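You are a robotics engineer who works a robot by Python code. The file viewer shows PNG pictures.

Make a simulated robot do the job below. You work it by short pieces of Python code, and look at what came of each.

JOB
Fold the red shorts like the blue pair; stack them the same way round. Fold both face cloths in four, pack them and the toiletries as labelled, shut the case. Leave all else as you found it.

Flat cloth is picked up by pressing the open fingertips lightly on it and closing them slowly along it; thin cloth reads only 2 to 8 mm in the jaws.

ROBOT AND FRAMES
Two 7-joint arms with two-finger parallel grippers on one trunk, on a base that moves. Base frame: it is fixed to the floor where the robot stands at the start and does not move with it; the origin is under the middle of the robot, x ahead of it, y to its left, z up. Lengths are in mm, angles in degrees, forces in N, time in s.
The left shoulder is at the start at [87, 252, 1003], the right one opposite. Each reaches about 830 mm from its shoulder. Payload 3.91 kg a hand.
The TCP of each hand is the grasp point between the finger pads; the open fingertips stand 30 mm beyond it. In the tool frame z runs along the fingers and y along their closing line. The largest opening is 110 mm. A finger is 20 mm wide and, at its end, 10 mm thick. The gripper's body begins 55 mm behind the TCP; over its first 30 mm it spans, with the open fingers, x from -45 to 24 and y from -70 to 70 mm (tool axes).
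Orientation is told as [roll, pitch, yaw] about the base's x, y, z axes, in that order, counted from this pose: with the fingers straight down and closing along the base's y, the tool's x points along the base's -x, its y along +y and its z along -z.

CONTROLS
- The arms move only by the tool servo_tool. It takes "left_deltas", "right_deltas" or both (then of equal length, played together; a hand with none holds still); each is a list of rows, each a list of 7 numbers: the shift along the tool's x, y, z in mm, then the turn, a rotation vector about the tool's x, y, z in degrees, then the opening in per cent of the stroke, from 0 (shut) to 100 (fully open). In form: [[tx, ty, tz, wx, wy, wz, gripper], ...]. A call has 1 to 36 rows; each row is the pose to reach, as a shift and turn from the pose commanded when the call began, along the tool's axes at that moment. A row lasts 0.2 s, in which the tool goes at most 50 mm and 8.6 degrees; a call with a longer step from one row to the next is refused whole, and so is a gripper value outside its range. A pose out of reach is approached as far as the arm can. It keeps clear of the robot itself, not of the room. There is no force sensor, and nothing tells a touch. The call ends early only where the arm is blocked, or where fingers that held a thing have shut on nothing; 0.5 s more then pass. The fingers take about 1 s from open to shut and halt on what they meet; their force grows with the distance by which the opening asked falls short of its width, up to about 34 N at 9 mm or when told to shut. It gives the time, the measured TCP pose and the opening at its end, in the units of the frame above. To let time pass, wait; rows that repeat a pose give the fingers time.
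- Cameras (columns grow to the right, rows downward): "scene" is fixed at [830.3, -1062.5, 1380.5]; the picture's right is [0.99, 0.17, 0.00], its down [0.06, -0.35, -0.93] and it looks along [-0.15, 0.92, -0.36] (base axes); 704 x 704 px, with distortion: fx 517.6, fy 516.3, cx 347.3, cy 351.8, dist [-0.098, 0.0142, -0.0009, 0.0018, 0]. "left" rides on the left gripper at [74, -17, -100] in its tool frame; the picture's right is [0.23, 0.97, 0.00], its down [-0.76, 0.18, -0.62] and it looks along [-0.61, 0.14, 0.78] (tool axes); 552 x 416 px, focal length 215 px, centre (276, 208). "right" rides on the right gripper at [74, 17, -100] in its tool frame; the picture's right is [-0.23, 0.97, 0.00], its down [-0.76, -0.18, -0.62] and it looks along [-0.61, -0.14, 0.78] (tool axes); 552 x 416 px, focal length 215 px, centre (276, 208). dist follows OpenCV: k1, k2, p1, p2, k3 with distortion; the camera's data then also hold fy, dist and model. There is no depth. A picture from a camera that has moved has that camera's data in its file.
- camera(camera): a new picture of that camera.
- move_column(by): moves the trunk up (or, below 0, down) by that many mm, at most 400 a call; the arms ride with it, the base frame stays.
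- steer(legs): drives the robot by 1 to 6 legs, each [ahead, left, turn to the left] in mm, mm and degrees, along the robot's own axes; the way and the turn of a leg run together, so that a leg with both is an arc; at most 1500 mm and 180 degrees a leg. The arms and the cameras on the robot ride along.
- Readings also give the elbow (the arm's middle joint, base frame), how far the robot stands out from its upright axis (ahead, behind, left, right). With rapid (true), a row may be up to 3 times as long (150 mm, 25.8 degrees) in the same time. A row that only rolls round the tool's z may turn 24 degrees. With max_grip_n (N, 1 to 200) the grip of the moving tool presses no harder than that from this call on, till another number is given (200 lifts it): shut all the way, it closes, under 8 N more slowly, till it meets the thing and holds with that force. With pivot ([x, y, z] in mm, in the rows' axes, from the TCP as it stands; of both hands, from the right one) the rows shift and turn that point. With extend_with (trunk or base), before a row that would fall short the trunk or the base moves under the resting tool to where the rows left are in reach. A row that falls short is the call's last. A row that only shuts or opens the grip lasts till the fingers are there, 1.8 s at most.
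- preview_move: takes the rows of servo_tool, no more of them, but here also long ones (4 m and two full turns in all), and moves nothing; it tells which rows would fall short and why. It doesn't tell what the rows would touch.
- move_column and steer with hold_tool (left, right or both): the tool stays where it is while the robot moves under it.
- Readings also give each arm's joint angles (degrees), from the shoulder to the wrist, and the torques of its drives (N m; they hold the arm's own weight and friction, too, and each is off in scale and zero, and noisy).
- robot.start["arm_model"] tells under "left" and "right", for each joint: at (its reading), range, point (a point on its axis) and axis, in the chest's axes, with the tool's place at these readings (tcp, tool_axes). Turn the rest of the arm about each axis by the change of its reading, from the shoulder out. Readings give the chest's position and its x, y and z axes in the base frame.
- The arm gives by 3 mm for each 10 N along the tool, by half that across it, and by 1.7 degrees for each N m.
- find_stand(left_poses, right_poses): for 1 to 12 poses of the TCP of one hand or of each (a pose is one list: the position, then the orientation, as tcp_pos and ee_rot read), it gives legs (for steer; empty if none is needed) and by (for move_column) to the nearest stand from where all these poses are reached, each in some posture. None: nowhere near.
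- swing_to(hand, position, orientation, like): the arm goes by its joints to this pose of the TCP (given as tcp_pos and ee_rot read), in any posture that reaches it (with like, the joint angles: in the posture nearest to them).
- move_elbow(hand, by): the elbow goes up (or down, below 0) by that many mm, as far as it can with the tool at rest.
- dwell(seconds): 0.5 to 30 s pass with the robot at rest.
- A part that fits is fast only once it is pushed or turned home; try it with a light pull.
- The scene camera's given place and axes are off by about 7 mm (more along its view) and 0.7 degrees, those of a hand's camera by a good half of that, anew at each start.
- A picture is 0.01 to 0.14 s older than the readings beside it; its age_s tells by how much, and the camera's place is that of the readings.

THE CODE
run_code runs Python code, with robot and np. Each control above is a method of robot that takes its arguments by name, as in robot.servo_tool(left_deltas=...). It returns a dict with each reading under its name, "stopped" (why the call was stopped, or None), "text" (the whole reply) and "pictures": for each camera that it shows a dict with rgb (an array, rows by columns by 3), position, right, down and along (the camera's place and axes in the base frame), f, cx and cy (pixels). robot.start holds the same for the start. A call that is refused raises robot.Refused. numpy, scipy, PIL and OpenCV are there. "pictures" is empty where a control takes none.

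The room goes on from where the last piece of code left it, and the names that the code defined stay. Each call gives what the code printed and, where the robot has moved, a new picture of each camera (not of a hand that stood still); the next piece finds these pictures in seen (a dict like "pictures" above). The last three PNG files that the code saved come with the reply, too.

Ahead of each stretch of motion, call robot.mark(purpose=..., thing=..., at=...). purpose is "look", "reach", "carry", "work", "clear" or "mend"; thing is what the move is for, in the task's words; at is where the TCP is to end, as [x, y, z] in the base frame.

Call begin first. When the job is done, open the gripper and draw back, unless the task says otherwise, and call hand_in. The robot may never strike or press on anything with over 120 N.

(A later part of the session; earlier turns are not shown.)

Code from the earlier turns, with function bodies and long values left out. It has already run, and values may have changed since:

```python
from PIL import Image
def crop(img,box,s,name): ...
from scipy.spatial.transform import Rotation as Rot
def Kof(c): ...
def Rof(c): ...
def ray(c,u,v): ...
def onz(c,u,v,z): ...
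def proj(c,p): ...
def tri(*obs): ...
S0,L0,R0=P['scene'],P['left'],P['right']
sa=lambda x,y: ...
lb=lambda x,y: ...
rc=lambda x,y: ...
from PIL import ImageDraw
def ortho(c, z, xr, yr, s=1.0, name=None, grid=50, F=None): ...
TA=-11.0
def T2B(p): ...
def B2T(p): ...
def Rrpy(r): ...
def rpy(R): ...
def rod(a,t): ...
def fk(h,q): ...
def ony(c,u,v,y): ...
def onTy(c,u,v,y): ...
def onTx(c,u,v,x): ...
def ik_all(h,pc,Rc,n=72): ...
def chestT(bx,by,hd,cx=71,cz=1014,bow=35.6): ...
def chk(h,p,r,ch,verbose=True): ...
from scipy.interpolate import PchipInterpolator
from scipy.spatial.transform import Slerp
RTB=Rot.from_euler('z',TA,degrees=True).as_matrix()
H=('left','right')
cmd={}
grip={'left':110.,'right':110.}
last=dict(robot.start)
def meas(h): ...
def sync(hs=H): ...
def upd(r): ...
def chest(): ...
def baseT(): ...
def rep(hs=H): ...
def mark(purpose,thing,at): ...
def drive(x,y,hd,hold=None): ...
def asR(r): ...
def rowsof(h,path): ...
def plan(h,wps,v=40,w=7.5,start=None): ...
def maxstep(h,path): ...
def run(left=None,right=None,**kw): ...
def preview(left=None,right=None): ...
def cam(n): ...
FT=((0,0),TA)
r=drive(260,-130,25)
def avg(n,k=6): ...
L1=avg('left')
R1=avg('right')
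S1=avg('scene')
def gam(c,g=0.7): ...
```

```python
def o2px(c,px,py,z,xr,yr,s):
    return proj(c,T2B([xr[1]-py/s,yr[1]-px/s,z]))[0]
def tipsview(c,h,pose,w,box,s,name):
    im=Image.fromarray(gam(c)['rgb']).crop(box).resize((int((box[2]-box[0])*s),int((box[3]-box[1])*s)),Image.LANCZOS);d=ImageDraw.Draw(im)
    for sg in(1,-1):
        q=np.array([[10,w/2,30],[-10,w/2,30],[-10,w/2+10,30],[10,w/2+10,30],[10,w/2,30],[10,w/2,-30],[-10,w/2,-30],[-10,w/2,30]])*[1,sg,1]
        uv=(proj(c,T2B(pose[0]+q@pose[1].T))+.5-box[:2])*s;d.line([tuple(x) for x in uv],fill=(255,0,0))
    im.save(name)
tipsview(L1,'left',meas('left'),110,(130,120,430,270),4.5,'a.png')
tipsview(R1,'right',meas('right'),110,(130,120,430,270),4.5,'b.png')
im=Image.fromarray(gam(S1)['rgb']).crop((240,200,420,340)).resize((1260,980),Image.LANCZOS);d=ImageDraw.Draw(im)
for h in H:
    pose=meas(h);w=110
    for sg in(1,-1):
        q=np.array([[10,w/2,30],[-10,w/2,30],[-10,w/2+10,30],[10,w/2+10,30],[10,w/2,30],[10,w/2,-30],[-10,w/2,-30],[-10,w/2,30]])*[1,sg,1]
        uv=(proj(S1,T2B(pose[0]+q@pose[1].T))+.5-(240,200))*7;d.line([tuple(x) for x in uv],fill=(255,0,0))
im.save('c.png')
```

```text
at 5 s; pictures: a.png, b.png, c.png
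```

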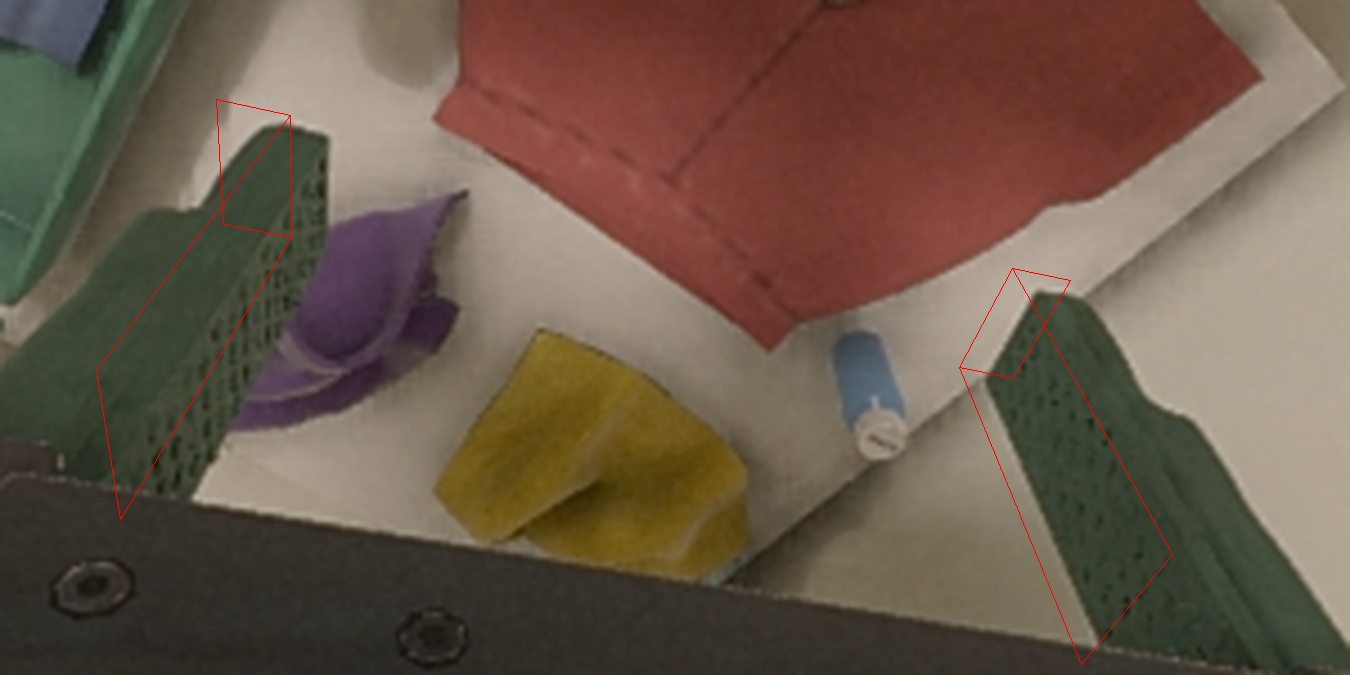

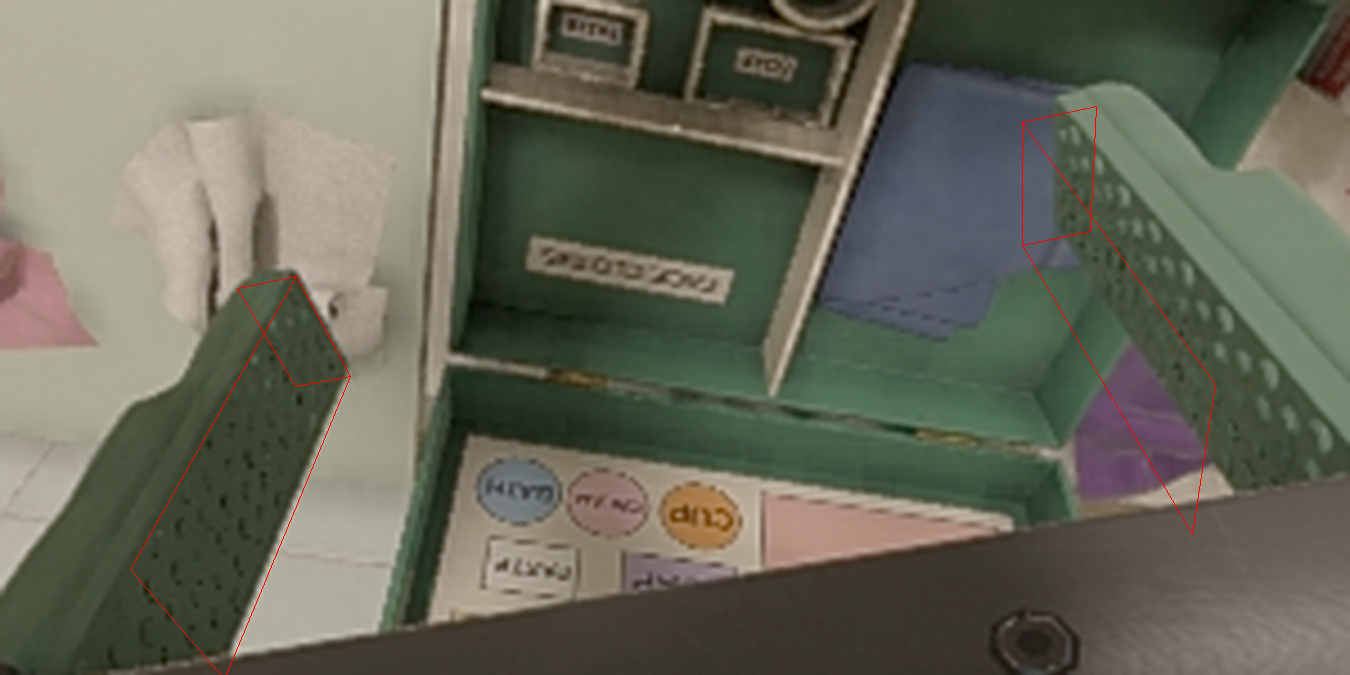

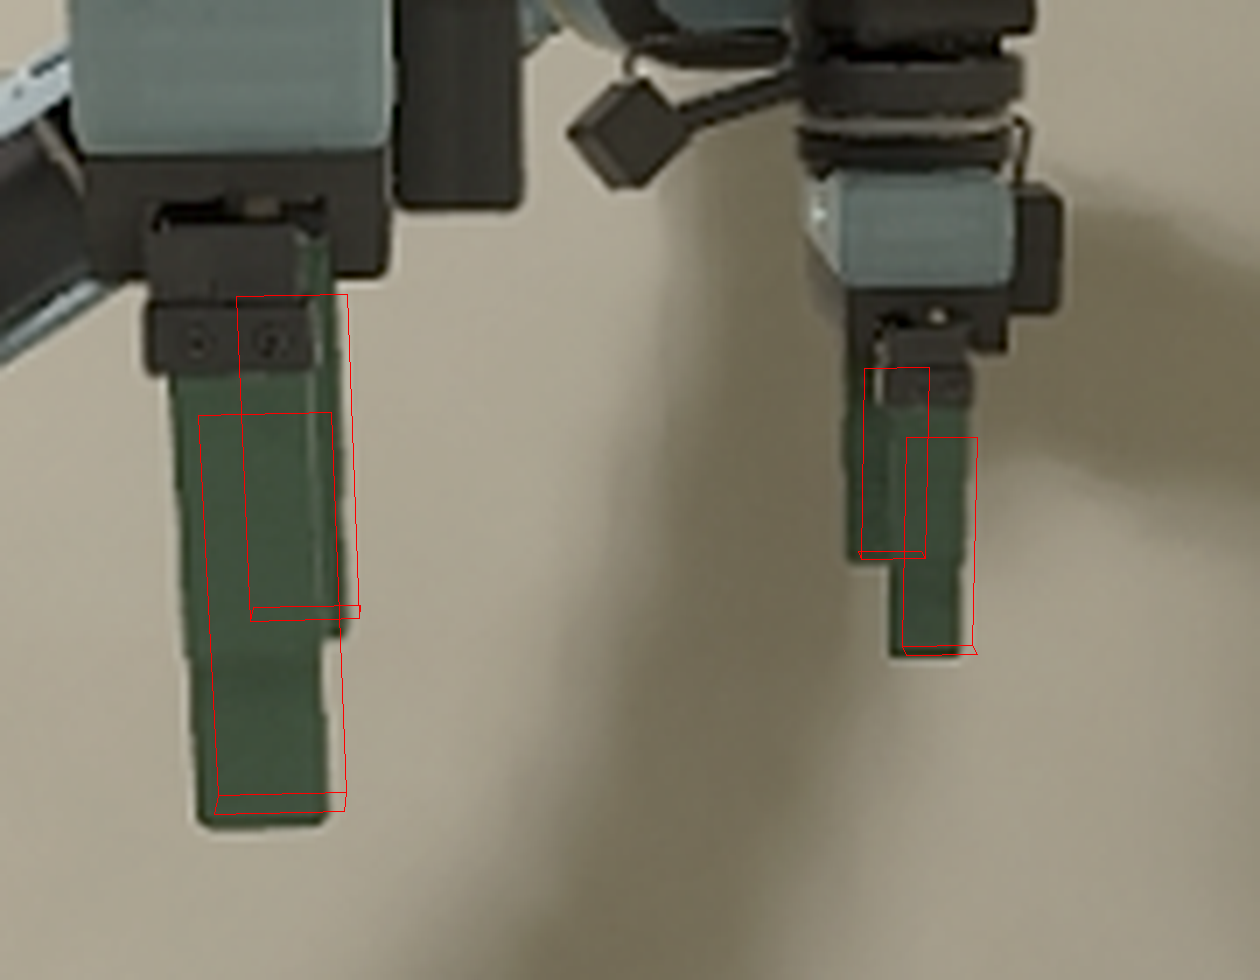

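```python
from scipy.optimize import least_squares
poseS={h:(B2T(robot.start[h+'_tcp_pos']),RTB.T@Rrpy(robot.start[h+'_ee_rot'])) for h in H}
pose1={h:meas(h) for h in H}
V={'S':(S1,'scene'),'L0':(L0,'left'),'L1':(L1,'left'),'R0':(R0,'right'),'R1':(R1,'right')}
s8=lambda x,y:('S',295+x/8-.5,350+y/8-.5); s3=lambda x,y:('S',200+x/3-.5,330+y/3-.5)
l1=lambda x,y:('L1',170+x/5-.5,y/5-.5); l0=lambda x,y:('L0',x/3-.5,y/3-.5); r0=lambda x,y:('R0',150+x/3.5-.5,100+y/3.5-.5)
r1=lambda x,y:('R1',*o2px(R1,x,y,805,(530,1150),(-470,250),1.8)); l1o=lambda x,y:('L1',*o2px(L1,x,y,800,(530,1150),(-250,470),1.8))
OBS={'crotch':[s8(648,432),l1(722,597),l0(800,568),r0(1098,285),r1(70,858)],
'Lin':[s8(368,345),l1(968,418),l0(886,476),r0(1200,165)],
'Rin':[s8(305,408),l1(880,317),l0(824,449),r0(1130,167),r1(110,1045)],
'Lout':[s8(527,153),l1(1204,686),l0(1056,550)],
'tabFL':[s8(512,130),l1(1296,694),l0(1105,548)],
'Rout':[s8(100,635),l0(612,357),r0(918,177),r1(396,1043)],
'wR':[s8(1085,660),l1(281,733),l0(624,660),r1(263,568)],
'wL':[s8(1220,340),l1(657,991),l0(836,727)],
'seam':[s8(1010,492),l1(548,802),l0(755,658),r1(68,655)],
'knob':[s3(284,402),l0(130,350),r0(617,326),r1(772,885)],
'cream':[s3(131,543),r0(474,260),r1(1000,968)],
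'paste':[s8(725,527),l1(190,490),r1(285,692)],
'bottle':[s8(1178,85),l1(781,1087)],
'caseFL':[s3(500,305),r0(830,383),r1(402,738),l1o(880,730)],
'caseFR':[s3(217,712),r0(345,400),r1(1224,735)],
'caseBL':[s3(948,378),l1o(890,121),r1(400,157)],
'tabFR':[('S',165,577),r0(295,167)],
'lab1':[s3(785,685),r1(902,331)],'lab2':[s3(832,689),r1(902,284)],
'blueW':[s3(606,396),l1o(912,600)],'blueH':[s3(862,504),l1o(1026,277),r1(620,288)],
'soap':[s3(369,305),l0(525,415),r1(436,942)],
}
def corr(c,m,t=np.zeros(3)):
    c=dict(c);R=Rof(c);c['position']=np.array(c['position'])+R.T@m[:3]+t;R2=Rot.from_rotvec(m[3:],degrees=True).as_matrix()@R
    c['right'],c['down'],c['along']=R2;return c
f45=lambda x,y:(130+x/4.5-.5,120+y/4.5-.5)
FING=[('L1','left',[10,-55,30],f45(329,137)),('L1','left',[10,55,30],f45(1037,292)),('L1','left',[-10,55,30],f45(987,380)),
('R1','right',[10,-55,30],f45(294,271)),('R1','right',[-10,-55,30],f45(348,372)),('R1','right',[10,55,30],f45(1057,99))]
names=list(OBS);X0=np.array([tri(*[(V[v][0],a,b) for v,a,b in OBS[n]])[0] for n in names])
def unpack(x): return dict(zip(('scene','left','right'),x[:18].reshape(3,6))),dict(zip(('L0','L1','R0','R1'),x[18:30].reshape(4,3))),x[30:].reshape(-1,3)
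def res(x):
    M,Tt,X=unpack(x);Tt['S']=np.zeros(3);cs={v:corr(V[v][0],M[V[v][1]],Tt[v]) for v in V};o=[]
    for n,p in zip(names,X):
        for v,a,b in OBS[n]: o+=list((proj(cs[v],p)[0]-(a,b))/0.7)
    for v,h,q,uv in FING: o+=list((proj(cs[v],T2B(pose1[h][0]+pose1[h][1]@q)+Tt[v])[0]-uv)/1.5)
    for v,h,uv in[('R1','right',(263,826)),('L1','left',(925,657))]:
        o+=list((proj(cs['S'],T2B(pose1[h][0]+pose1[h][1]@[0,-65,30])+Tt[v])[0]-(240+uv[0]/7-.5,200+uv[1]/7-.5))/0.7)
    o+=list(M['scene']/[4,4,6,.45,.45,.45])+list(M['left']/[2.5,2.5,3,.3,.3,.3])+list(M['right']/[2.5,2.5,3,.3,.3,.3])+list(x[18:30]/2)
    return np.array(o)
sol=least_squares(res,np.r_[np.zeros(30),X0.ravel()],loss='soft_l1');M,Tt,X=unpack(sol.x)
np.set_printoptions(precision=2);print(M,Tt,np.sqrt(np.mean(sol.fun**2)));np.set_printoptions(precision=1)
for n,p in zip(names,X): print(n,B2T(p))
```

```text
{'scene': array([  2.75,  -0.72, -10.99,   0.09,   0.02,  -0.4 ]), 'left': array([-4.85, -2.04, -2.35, -0.03, -0.08,  0.55]), 'right': array([-0.23,  0.16,  5.48,  0.27,  0.57, -0.53])} {'L0': array([-0.09, -0.23,  0.13]), 'L1': array([-0.17, -0.75,  0.58]), 'R0': array([ 1.02,  0.3 , -0.05]), 'R1': array([-1.7 ,  1.17, -1.17])} 0.7244858423857331
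crotch [685.6 208.3 803.1]
Lin [583.4 234.7 803.5]
Rin [582.7 183.8 804.8]
Lout [583.3 390.4 806.9]
tabFL [563.  426.7 802.3]
Rout [581.9  27.3 806.1]
wR [844.3  98.4 808.3]
wL [843.  316.  809.3]
seam [799.  210.8 799.7]
knob [ 664.6 -205.2  877.2]
cream [ 620.3 -309.   838.9]
paste [761.1  29.5 872.2]
bottle [816.3 362.4 876. ]
caseFL [735.9 -16.2 854.1]
caseFR [ 735.5 -423.1  859.7]
caseBL [1029.8  -17.   857.8]
tabFR [ 557.5 -443.8  794. ]
lab1 [ 970.7 -255.   802.3]
lab2 [ 994.2 -256.   807.4]
blueW [815.9 -40.4 813.2]
blueH [ 991.  -101.7  812.6]
soap [636.7 -12.2 830.2]
at 5 s; pictures: none, as the robot has not moved
```

```python
def C(c,n): return corr(c,M[n])
def get(n,k=4): return C(avg(n,k),n)
Sc,L0c,L1c,R0c,R1c=C(S1,'scene'),C(L0,'left'),C(L1,'left'),C(R0,'right'),C(R1,'right')
def wallview(c,name):
    im=gam(c,0.55)['rgb'];s=3;I=Image.fromarray(im).resize((552*s,416*s),Image.LANCZOS);d=ImageDraw.Draw(I)
    for y,col in[(430,(255,0,0)),(450,(0,255,0)),(470,(0,0,255))]:
        for x in range(100,700,40):
            u=(proj(c,T2B([x,y,0]))[0]+.5)*s;d.ellipse([u[0]-1.5,u[1]-1.5,u[0]+1.5,u[1]+1.5],fill=col)
    return I
wallview(L0c,'').crop((800,0,1400,600)).resize((1000,1000)).save('a.png')
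wallview(R0c,'').crop((1100,0,1656,450)).resize((1112,900)).save('b.png')
# body width from own camera: rail at z=-55, x=24
p,R=pose1['left']
def ontool(c,pose,u,v,ax,val):
    o,r=ray(c,u,v);o=pose[1].T@(B2T(o)-pose[0]);r=pose[1].T@B2T(r);return o+r*(val-o[ax])/r[ax]
for uv in[(133,226),(441,272),(93,287),(481,329),(72,260),(103,217)]: print(uv,ontool(L1c,pose1['left'],*uv,0,24))
crop(gam(S0)['rgb'],(215,140,335,300),6,'c.png')
```

```text
(133, 226) [ 24.  -52.7 -56.4]
(441, 272) [ 24.   52.4 -54.4]
(93, 287) [ 24.  -51.4 -75.7]
(481, 329) [ 24.   52.4 -74.1]
(72, 260) [ 24.  -59.6 -69.9]
(103, 217) [ 24.  -61.6 -54.9]
at 5 s; pictures: a.png, b.png, c.png
```

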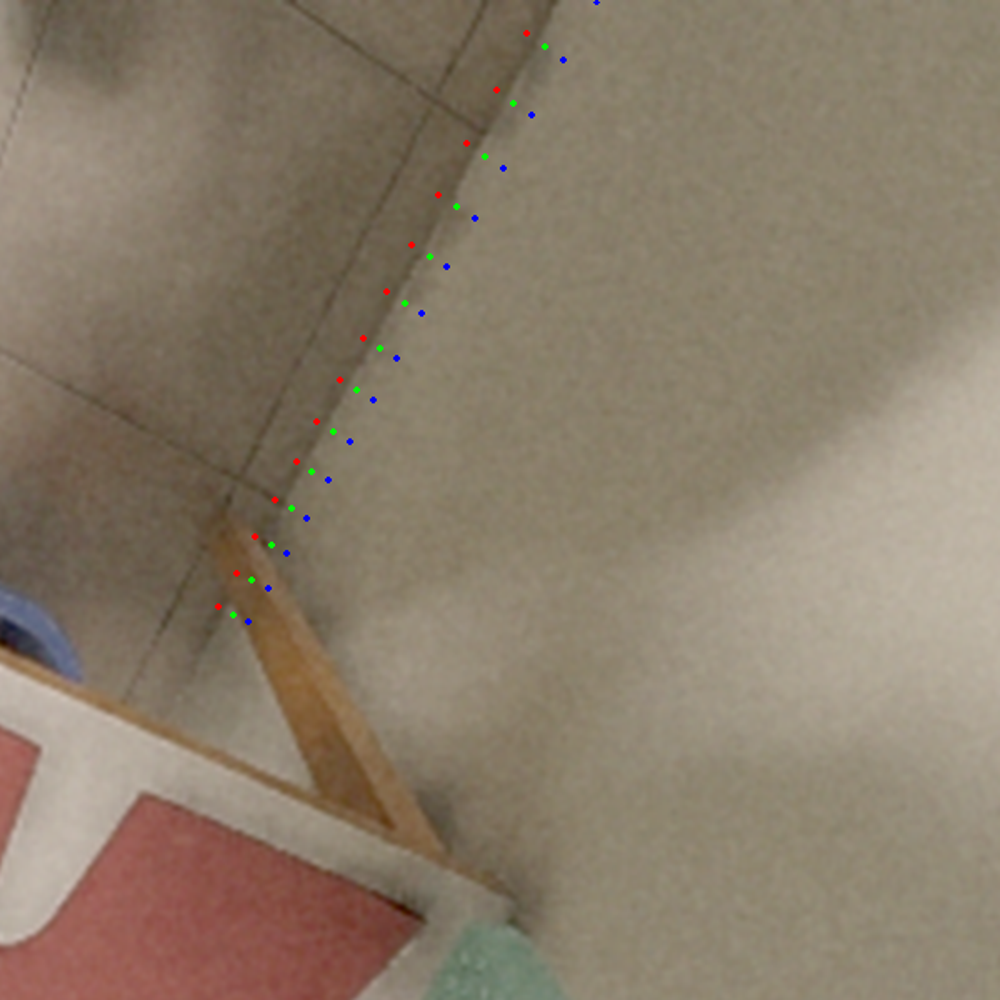

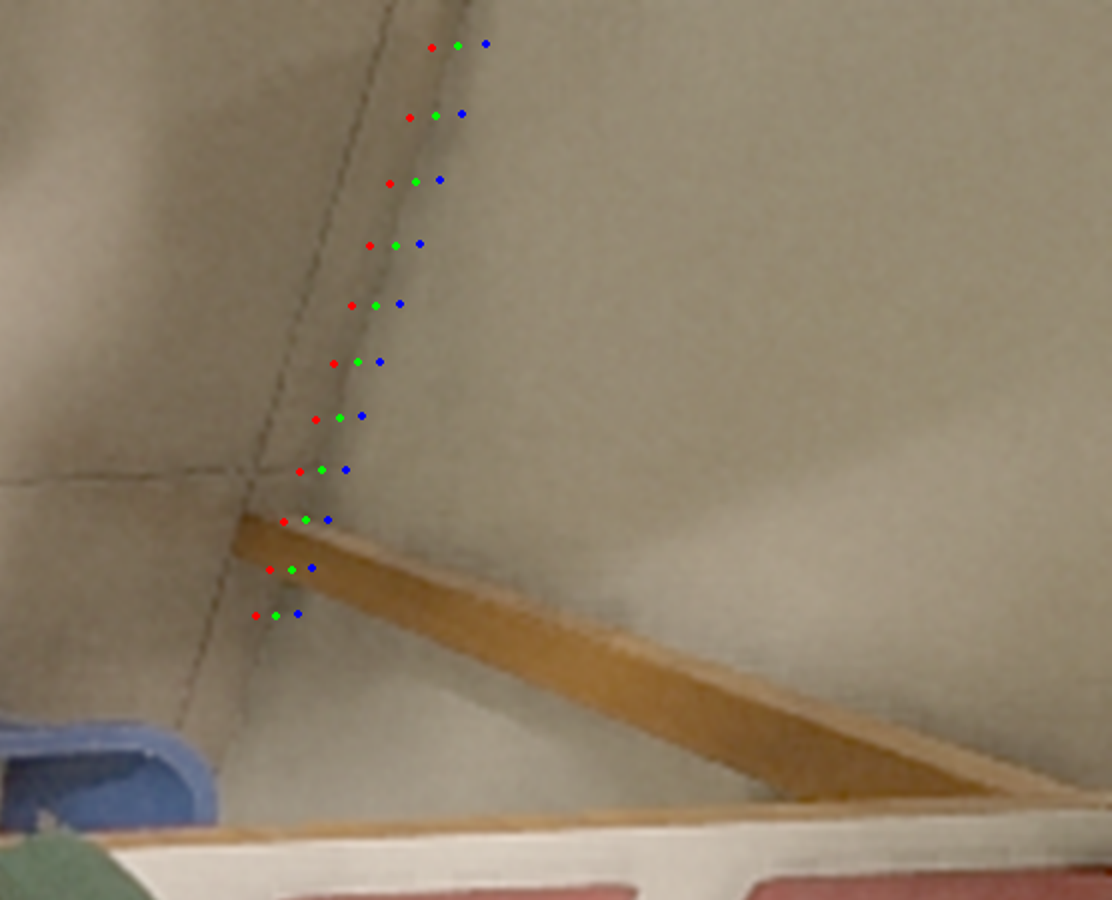

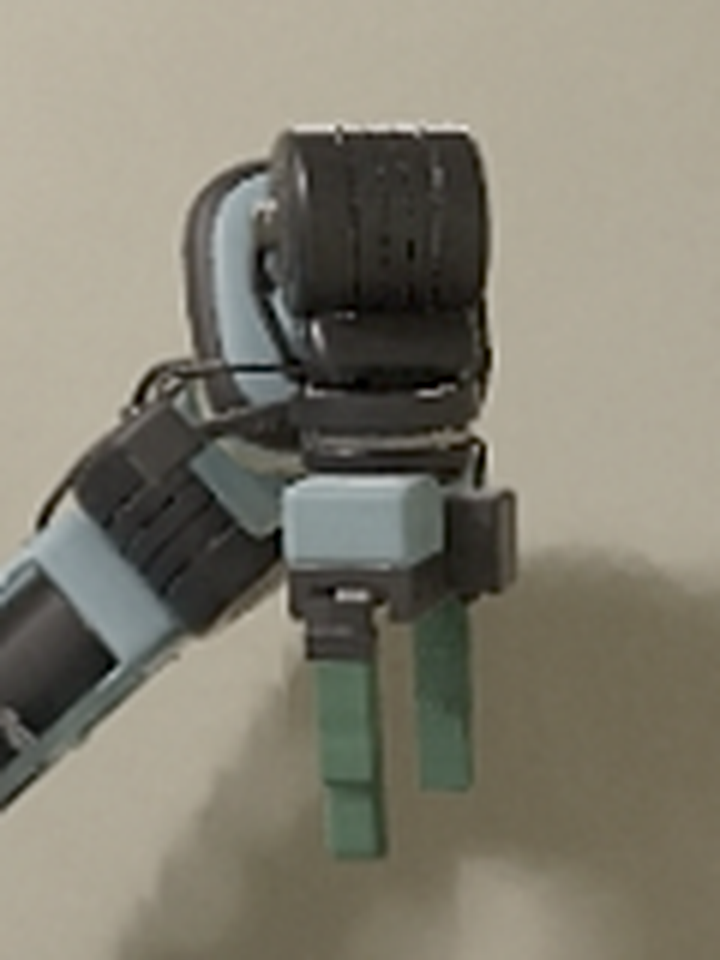

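```python
def Rh(yaw,lean=0,leandir=0):
    """fingers down with this yaw; then the hand's top leans by lean degrees toward azimuth leandir"""
    a=np.radians(leandir);return rod([-np.sin(a),np.cos(a),0],np.radians(lean))@Rrpy([0,0,yaw])
def tcp(tip,R): return np.array(tip,float)-30*asR(R)[:,2]
def W(tip,R,g=None,n=None):
    R=asR(R);return (tcp(tip,R),R,g) if n is None else (tcp(tip,R),R,g,n)
def tipof(h): p,R=meas(h);return p+30*R[:,2]
ch=chestT(330,-120,55,48,1137,27.6)
for h,t,R in [('left',[600,378,799],Rh(180,3,-90)),('left',[600,210,950],Rh(180,15,-90)),('left',[600,42,815],Rh(180,30,-90)),('right',[832,304,799],Rh(0)),('right',[832,111,815],Rh(0,30,-90)),('right',[835,155,799],Rh(-90)),('right',[870,-120,1080],Rh(0)),('right',[870,-200,970],Rh(0)),('right',[870,-40,830],Rh(0))]:
    print(h,t,chk(h,tcp(t,R),R,ch))
mark('reach','red shorts',[571,316,1152])
r=drive(330,-120,55);rep()
```

```text
left [600, 378, 799] {'n': 18, 'best': array([ 115.,   15., -106.,   78.,  -92.,   74.,    9.]), 'mg': np.float64(38.0), 'E': array([ 304.,  380., 1105.]), 'Ey': (np.float64(267.0), np.float64(380.0))}
left [600, 210, 950] {'n': 16, 'best': array([ 138.,    2., -103.,  103.,  -84.,   85.,   43.]), 'mg': np.float64(25.0), 'E': array([ 356.,  328., 1235.]), 'Ey': (np.float64(220.0), np.float64(346.0))}
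left [600, 42, 815] None
right [832, 304, 799] {'n': 33, 'best': array([ 113.,   19., -104.,   59.,   94.,  -75.,   95.]), 'mg': np.float64(40.0), 'E': array([ 827.,    5., 1097.]), 'Ey': (np.float64(-4.0), np.float64(68.0))}
right [832, 111, 815] {'n': 37, 'best': array([ -33.,  120.,   29.,  124., -123.,   27.,  -47.]), 'mg': np.float64(20.0), 'E': array([ 901., -234., 1193.]), 'Ey': (np.float64(-306.0), np.float64(91.0))}
right [835, 155, 799] {'n': 24, 'best': array([ 118.,   46., -109.,   99.,  -93.,   71.,   18.]), 'mg': np.float64(38.0), 'E': array([ 898., -130., 1119.]), 'Ey': (np.float64(-150.0), np.float64(-79.0))}
right [870, -120, 1080] {'n': 18, 'best': array([  55.,  120.,  -11.,  124.,  -58.,   90., -101.]), 'mg': np.float64(20.0), 'E': array([ 785., -416., 1285.]), 'Ey': (np.float64(-417.0), np.float64(99.0))}
right [870, -200, 970] {'n': 36, 'best': array([  75.,  126.,  -52.,  135.,  -72.,   75., -111.]), 'mg': np.float64(9.0), 'E': array([ 737., -469., 1263.]), 'Ey': (np.float64(-487.0), np.float64(78.0))}
right [870, -40, 830] {'n': 28, 'best': array([ -7., 119.,   5., 125., -87.,  50., -81.]), 'mg': np.float64(19.0), 'E': array([ 879., -278., 1247.]), 'Ey': (np.float64(-348.0), np.float64(80.0))}
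left T [ 572.8  318.9 1152.6] [ 0.   0.2 55. ] w 110.0 err [0. 0. 0.] elbow [ 269.  350. 1295.] q [ 149.   16.  -97.   82.  -60.   96. -114.]
right T [ 847.1  -71.1 1247.8] [ 0.3  0.1 55.3] w 110.0 err [0. 0. 0.] elbow [ 740. -354. 1378.] q [  40.  138.   10.  106.  -38.   97. -163.]
base [ 328.6 -116.8   54.8] t 7.6
at 8 s; pictures: scene, right, left
```

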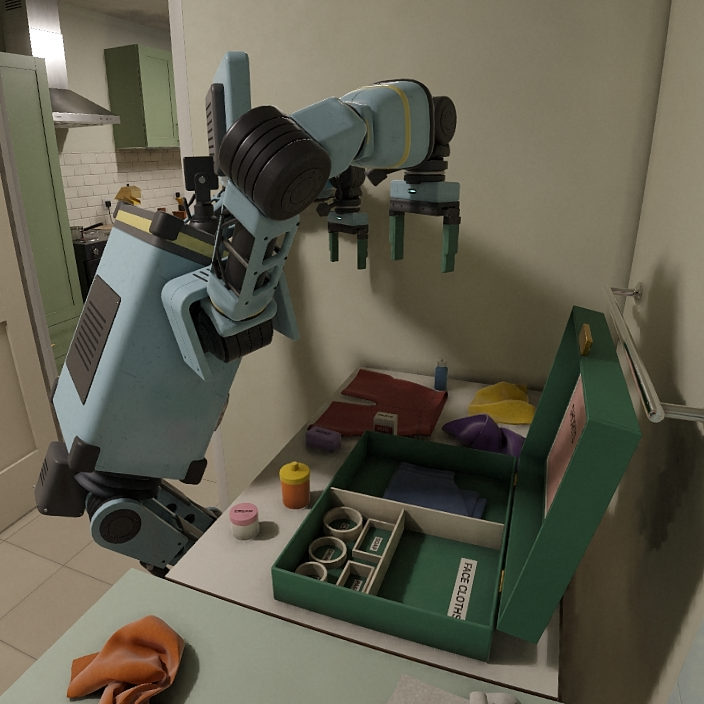

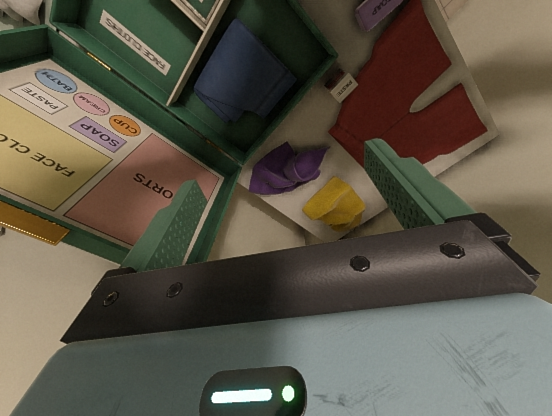

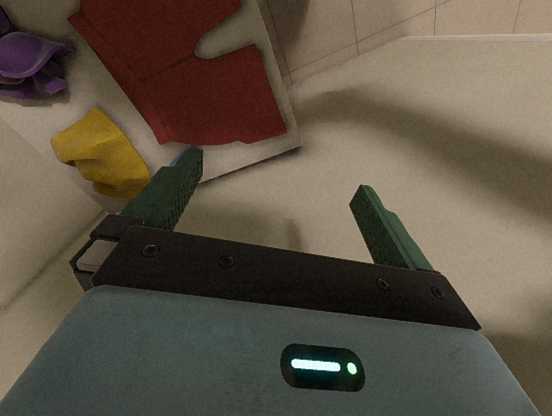

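```python
L2=get('left');R2=get('right')
ortho(gam(L2),800,(530,1150),(-50,470),2,'a.png',F=FT)
ortho(gam(R2),800,(530,1150),(-250,470),1.8,'b.png',F=FT)
ch=chest()
for ln in(0,8,15,22):
  for ld in(-90,):
    R=Rh(180,ln,ld);print(ln,chk('left',tcp([600,42,815],R),R,ch))
def arc(p0,p1,Ra,Rb,hgt,n,g=0):
    p0=np.array(p0,float);p1=np.array(p1,float);sl=Slerp([0,1],Rot.from_matrix(np.array([Ra,Rb])));o=[]
    for i in range(1,n+1):
        s=i/n;a=np.pi*s;f=(1-np.cos(a))/2;R=sl(f).as_matrix();o.append((tcp(p0+(p1-p0)*f+[0,0,hgt*np.sin(a)],R),R,g))
    return o
for ln in(10,20):
    pl=plan('left',[W([590,330,1000],Rh(120),60,3),W([600,372,880],Rh(180,3,-90),34,3),W([600,378,799],Rh(180,3,-90),34,2)])+arc([600,378,799],[600,42,815],Rh(180,3,-90),Rh(180,ln,-90),140,12)
    pr=plan('right',[W([840,180,1050],Rh(25),60,3),W([832,298,900],Rh(0),30,3),W([832,304,799],Rh(0),30,2)])+arc([832,304,799],[832,111,815],Rh(0),Rh(0,25,-90),85,12)
    preview(pl,pr)
```

```text
0 {'n': 18, 'best': array([  92.,  -10.,  -88.,  102., -114.,  101.,   54.]), 'mg': np.float64(13.0), 'E': array([399., 271., 988.]), 'Ey': (np.float64(229.0), np.float64(288.0))}
8 {'n': 14, 'best': array([ 100.,  -14.,  -95.,  101., -111.,  100.,   60.]), 'mg': np.float64(9.0), 'E': array([ 423.,  264., 1027.]), 'Ey': (np.float64(236.0), np.float64(268.0))}
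15 {'n': 10, 'best': array([  99.,  -18.,  -97.,  100., -114.,  105.,   62.]), 'mg': np.float64(5.0), 'E': array([ 435.,  246., 1027.]), 'Ey': (np.float64(235.0), np.float64(249.0))}
22 {'n': 4, 'best': array([  98.,  -21.,  -99.,   97., -118.,  110.,   63.]), 'mg': np.float64(2.0), 'E': array([ 445.,  226., 1025.]), 'Ey': (np.float64(226.0), np.float64(228.0))}
{'left': array([44.5, 21.7]), 'right': array([115.8,  10.1])} 20 right hand would fall short: row 5, 6, 7, 8, 9, 10, 11 (row 5: joint 2 at its end (1 is at the shoulder); short by 49.0 mm and 6.0 degrees; another posture of the arm reaches the last pose; with extend_with the robot looks for a place from which the rows are in reach)
{'left': array([45.1, 21.7]), 'right': array([115.8,  10.1])} 20 left hand would fall short: row 18, 19, 20 (row 18: the arm would meet the robot's body; short by 10.0 mm and 0.0 degrees; the last pose is in reach with the trunk moved by 50.0 mm; with extend_with the robot looks for a place from which the rows are in reach)
right hand would fall short: row 5, 6, 7, 8, 9, 10, 11 (row 5: joint 2 at its end (1 is at the shoulder); short by 49.0 mm and 6.0 degrees; another posture of the arm reaches the last pose; with extend_with the robot looks for a place from which the rows are in reach)
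at 8 s; pictures: scene, a.png, b.png
```

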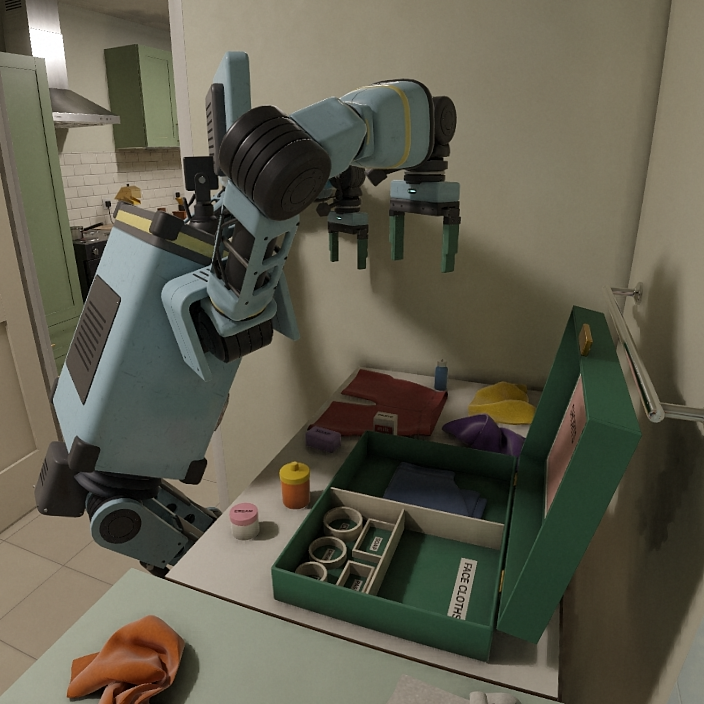

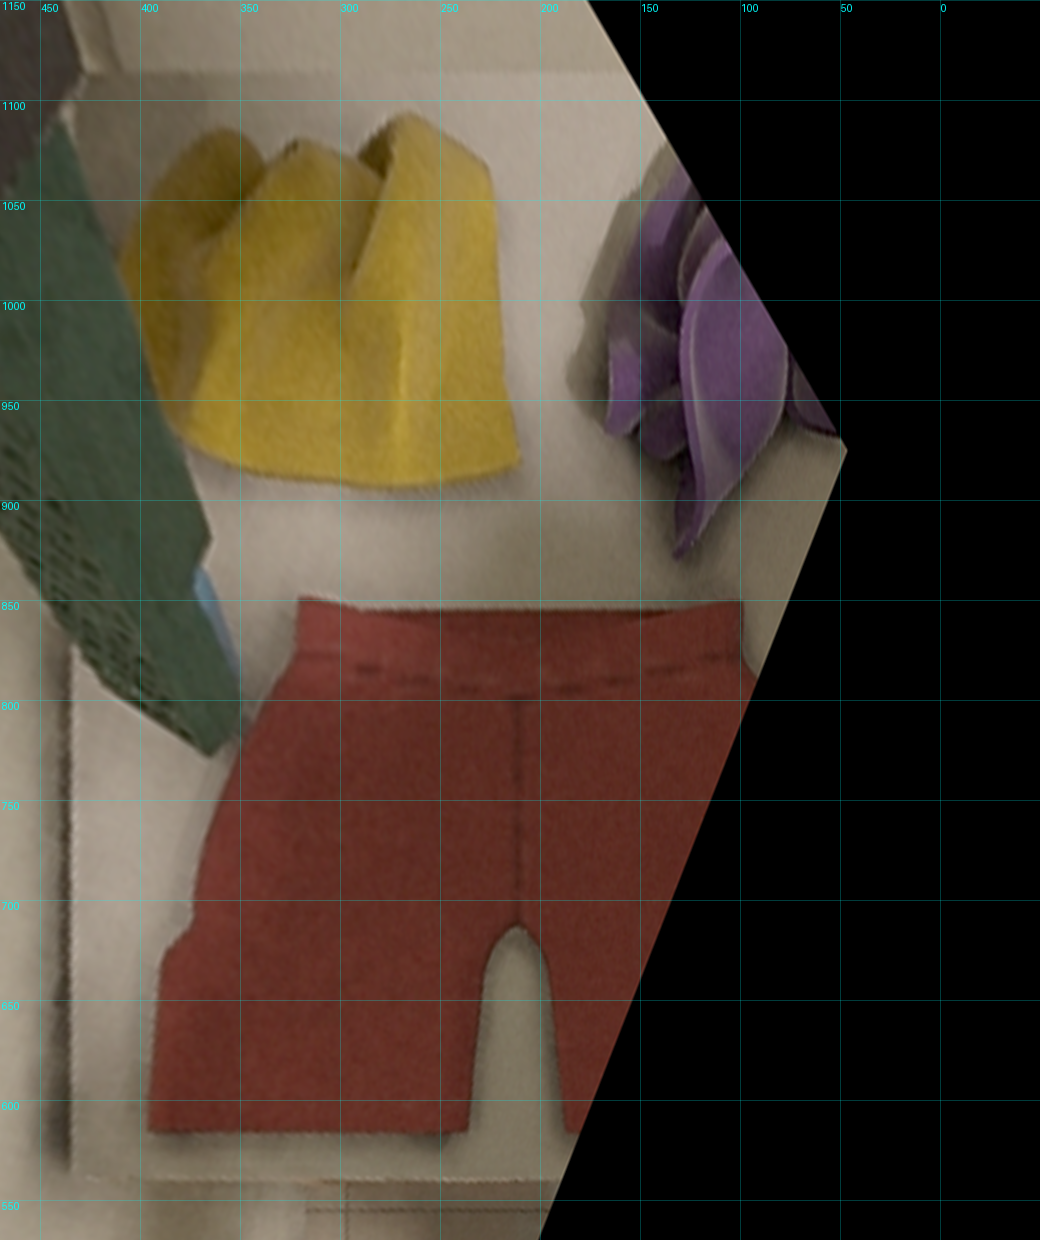

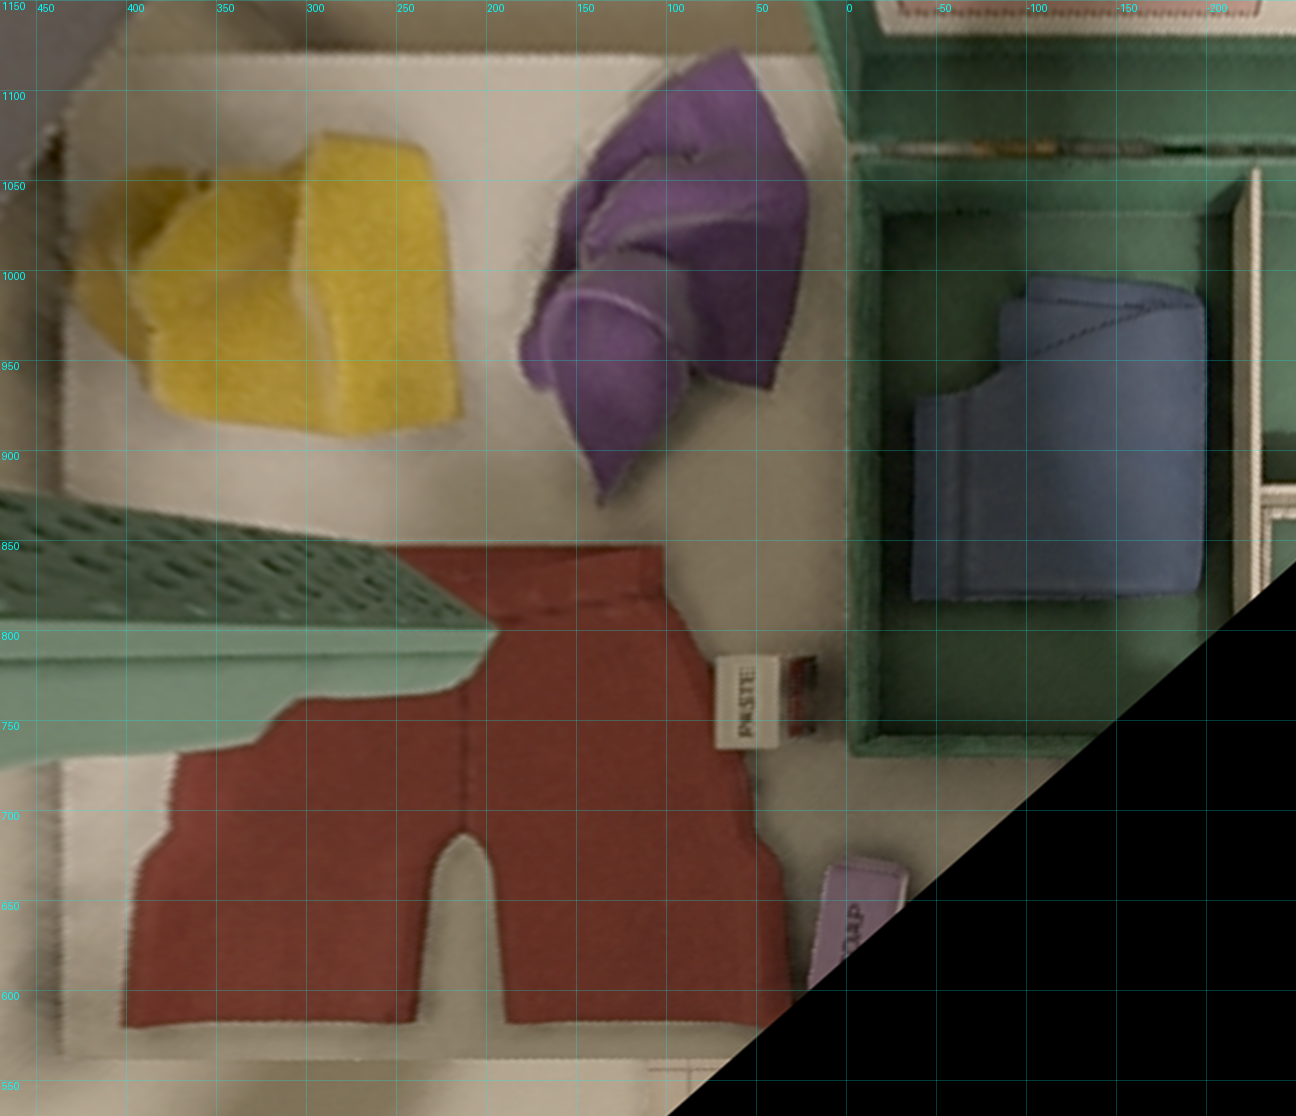

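```python
def postures(h,p,R,ch=None):
    c,CR=ch or chest();return [(q,c+CR@E,m) for q,E,m in ik_all(h,CR.T@(np.array(p,float)-c),CR.T@asR(R),72)]
def jpath(h,q1,n=8,q0=None):
    c,CR=chest();q0=np.array(last[h+'_joint angles']) if q0 is None else q0
    for s in np.linspace(0,1,n+1):
        p,R,pts,_=fk(h,q0+(q1-q0)*s);print(round(s,2),'tcp',(c+CR@p).round(),'z',(CR@R[:,2]*10).round(),'elbow',(c+CR@pts[3]).round(),'wrist',(c+CR@pts[5]).round())
def swing(h,p,R,like=None):
    kw={} if like is None else {'like':[float(v) for v in like]}
    r=upd(robot.swing_to(hand=h,position=[float(v) for v in T2B(p)],orientation=[float(v) for v in rpy(RTB@asR(R))],**kw));sync([h]);return r
ps=postures('right',[830,230,1000],Rh(0))
for q,E,m in ps[::2]: print(q.round(),E.round(),m.round())
```

```text
[ 156.   22. -143.   85.  -47.   64.  -89.] [ 813.  -56. 1305.] 4.0
[ 154.   25. -138.   85.  -52.   67.  -86.] [ 824.  -61. 1293.] 9.0
[ 151.   27. -133.   85.  -56.   70.  -84.] [ 835.  -65. 1280.] 14.0
[ 148.   29. -128.   85.  -60.   73.  -82.] [ 844.  -69. 1267.] 19.0
[ 145.   31. -123.   85.  -64.   76.  -81.] [ 853.  -71. 1252.] 24.0
[ 142.   33. -117.   85.  -68.   79.  -79.] [ 860.  -74. 1237.] 28.0
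[-41. 146.  69.  85. -72.  82. -78.] [ 866.  -75. 1221.] 1.0
[ 138.   34. -111.   85.  -72.   82.  -78.] [ 866.  -75. 1221.] 32.0
[-45. 145.  74.  85. -76.  86. -77.] [ 871.  -76. 1205.] 2.0
[ 135.   35. -105.   85.  -76.   86.  -77.] [ 871.  -76. 1205.] 29.0
[-49. 144.  81.  85. -79.  89. -76.] [ 875.  -75. 1189.] 3.0
[131.  36. -99.  85. -79.  89. -76.] [ 875.  -75. 1189.] 26.0
[-53. 144.  87.  85. -83.  93. -76.] [ 877.  -74. 1172.] 3.0
[127.  36. -93.  85. -83.  93. -76.] [ 877.  -74. 1172.] 22.0
[-57. 144.  93.  85. -86.  96. -75.] [ 879.  -73. 1155.] 3.0
[123.  36. -87.  85. -86.  96. -75.] [ 879.  -73. 1155.] 19.0
[-61. 144.  99.  85. -90. 100. -75.] [ 879.  -70. 1138.] 3.0
[119.  36. -81.  85. -90. 100. -75.] [ 879.  -70. 1138.] 15.0
[-65. 145. 105.  85. -93. 103. -75.] [ 877.  -67. 1122.] 1.0
[115.  35. -75.  85. -93. 103. -75.] [ 877.  -67. 1122.] 12.0
[111.  34. -69.  85. -97. 107. -76.] [ 875.  -63. 1105.] 8.0
[ 108.   33.  -63.   85. -101.  110.  -76.] [ 871.  -59. 1089.] 5.0
[ 104.   31.  -58.   85. -105.  114.  -77.] [ 866.  -54. 1074.] 1.0
at 8 s; pictures: none, as the robot has not moved
```

```python
jpath('right',np.array([138,34,-111,85,-72,82,-78.]))
# plain rows, different routes
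for route in ([W([880,-60,1000],Rh(30),60,5),W([850,150,930],Rh(0),40,5),W([832,298,900],Rh(0),30,4)],
              [W([930,100,1150],Rh(30),60,5),W([880,260,1000],Rh(0),40,5),W([832,298,900],Rh(0),30,4)]):
    preview(None,plan('right',route+[W([832,304,799],Rh(0),30,2)]))
```

```text
0.0 tcp [ 847.  -71. 1248.] z [ -0.   0. -10.] elbow [ 741. -355. 1378.] wrist [ 848.  -71. 1438.]
0.12 tcp [ 905. -116. 1211.] z [ -1.   2. -10.] elbow [ 770. -408. 1310.] wrist [ 927. -156. 1396.]
0.25 tcp [ 943. -125. 1149.] z [-2.  4. -9.] elbow [ 804. -425. 1235.] wrist [ 987. -192. 1322.]
0.38 tcp [ 958.  -90. 1083.] z [-4.  4. -8.] elbow [ 840. -407. 1168.] wrist [1025. -170. 1241.]
0.5 tcp [ 949.  -22. 1030.] z [-5.  4. -8.] elbow [ 874. -357. 1122.] wrist [1035. -100. 1180.]
0.62 tcp [918.  58. 997.] z [-5.  3. -8.] elbow [ 898. -286. 1104.] wrist [1014.   -3. 1149.]
0.75 tcp [878. 133. 984.] z [-5.  2. -9.] elbow [ 908. -208. 1118.] wrist [ 966.   94. 1148.]
0.88 tcp [844. 191. 983.] z [ -3.   1. -10.] elbow [ 899. -134. 1160.] wrist [ 900.  174. 1164.]
1.0 tcp [832. 232. 999.] z [ -0.   0. -10.] elbow [ 867.  -75. 1219.] wrist [ 833.  230. 1189.]
{'right': array([63.2,  6. ])} 16 right hand would fall short: row 13, 14, 15, 16 (row 13: joint 2 at its end (1 is at the shoulder); short by 31.0 mm and 0.0 degrees; another posture of the arm reaches the last pose; with extend_with the robot looks for a place from which the rows are in reach)
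{'right': array([56.6,  6. ])} 16 right hand would fall short: row 10, 11, 12, 13, 14, 15, 16 (row 10: joint 2 at its end (1 is at the shoulder); short by 39.0 mm and 6.0 degrees; another posture of the arm reaches the last pose; with extend_with the robot looks for a place from which the rows are in reach)
at 8 s; pictures: scene
```

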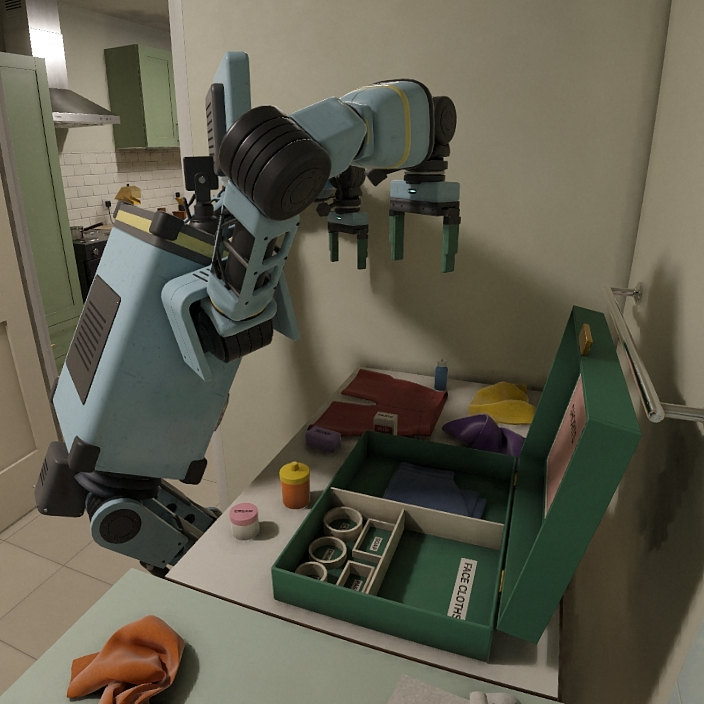

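```python
def lidclear(h,q1,q0=None):
    c,CR=chest();q0=np.array(last[h+'_joint angles']) if q0 is None else q0;best=1e9
    for s in np.linspace(0,1,21):
        p,R,pts,_=fk(h,q0+(q1-q0)*s)
        for x in [p+30*R[:,2],p-70*R[:,2],pts[5],(pts[5]+pts[3])/2,pts[3]]:
            x=c+CR@x;z=np.clip(x[2],860,1175);d=np.linalg.norm([1033+(z-860)*50/293-x[0],x[1]-np.clip(x[1],-420,-15),x[2]-z]);best=min(best,d)
    return best
for p in([760,200,1050],[740,220,1080],[780,260,1050],[760,260,1100],[800,260,1100],[720,180,1050]):
    ps=[x for x in postures('right',p,Rh(0)) if x[0][0]>0 and x[0][5]>0 and x[2]>12]
    print(p,[(int(x[0][2]),int(lidclear('right',x[0])),int(x[2])) for x in ps[::3]])
```

```text
[760, 200, 1050] [(-121, 91, 15), (-104, 95, 27), (-86, 100, 16)]
[740, 220, 1080] [(-120, 87, 12), (-104, 91, 23), (-87, 96, 15)]
[780, 260, 1050] [(-133, 52, 13), (-118, 53, 21), (-102, 54, 25), (-86, 57, 15)]
[760, 260, 1100] [(-123, 55, 13), (-108, 58, 22), (-92, 64, 16)]
[800, 260, 1100] [(-127, 41, 13), (-112, 43, 21), (-95, 48, 16)]
[720, 180, 1050] [(-117, 113, 14), (-100, 118, 26), (-82, 122, 14)]
at 8 s; pictures: none, as the robot has not moved
```

```python
p=[730,180,1050]
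ps=[x for x in postures('right',p,Rh(0)) if x[0][0]>0 and x[0][5]>0];q=max(ps,key=lambda x:x[2])[0]
mark('reach','red shorts',[832,298,930])
r=swing('right',p,Rh(0),q);rep()
pl=plan('left',[W([585,330,1010],Rh(118),70,8),W([600,366,880],Rh(180,3,-90),36,9)])
pr=plan('right',[W([810,270,980],Rh(0),50,10),W([833,295,890],Rh(0),30,7)])
preview(pl,pr)
```

```text
left T [ 572.6  318.7 1152.9] [ 0.   0.2 55. ] w 110.0 err [-0.2 -0.2  0.3] elbow [ 269.  349. 1295.] q [ 149.   16.  -97.   82.  -60.   96. -114.]
right T [ 730.3  179.5 1050.5] [ 0.1 -0.2 -0. ] w 110.0 err [0. 0. 0.] elbow [ 873.  -94. 1225.] q [139.  37. -97. 106. -73.  91. -57.]
base [ 328.7 -116.8   54.8] t 12.9
{'left': array([15.6,  7.9]), 'right': array([16.5,  0. ])} 17 every row is in reach
at 13 s; pictures: scene, right
```

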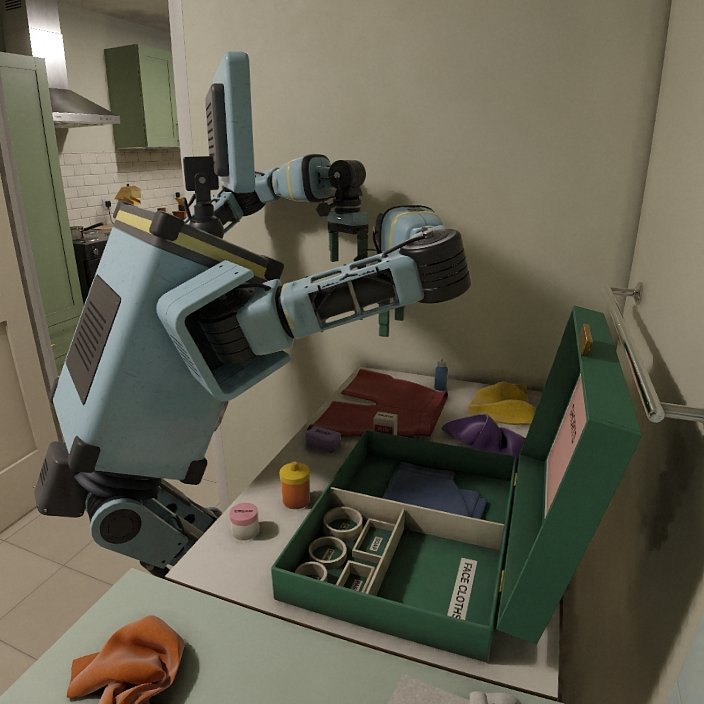

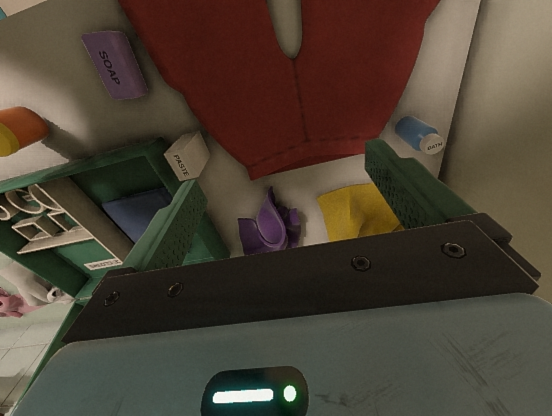

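```python
R3=get('right')
r=run(pl,pr);rep()
L4=get('left');R4=get('right')
def overlay(im,xr,yr,s,pts,col=(255,255,0)):
    d=ImageDraw.Draw(im)
    for p in pts:
        u,v=(yr[1]-p[1])*s,(xr[1]-p[0])*s;d.ellipse([u-3,v-3,u+3,v+3],outline=col)
    return im
ortho(gam(L4),805,(540,720),(280,460),5,'a.png',F=FT,grid=20)
ortho(gam(R4),805,(740,920),(220,420),5,'b.png',F=FT,grid=20)
```

```text
left T [599.1 363.9 910.2] [ -3.   0. 180.] w 36.0 err [-0.9 -0.5  0.2] elbow [ 320.  357. 1232.] q [ 139.    9. -127.   84.  -66.   62.    7.]
right T [831.8 295.  919.3] [-0.2  0.   0.1] w 30.0 err [-1.2  0.  -0.7] elbow [ 842.  -10. 1146.] q [ 122.   24. -102.   67.  -82.   82.  -82.]
base [ 328.7 -116.8   54.8] t 16.9
at 17 s; pictures: scene, right, left, a.png, b.png
```

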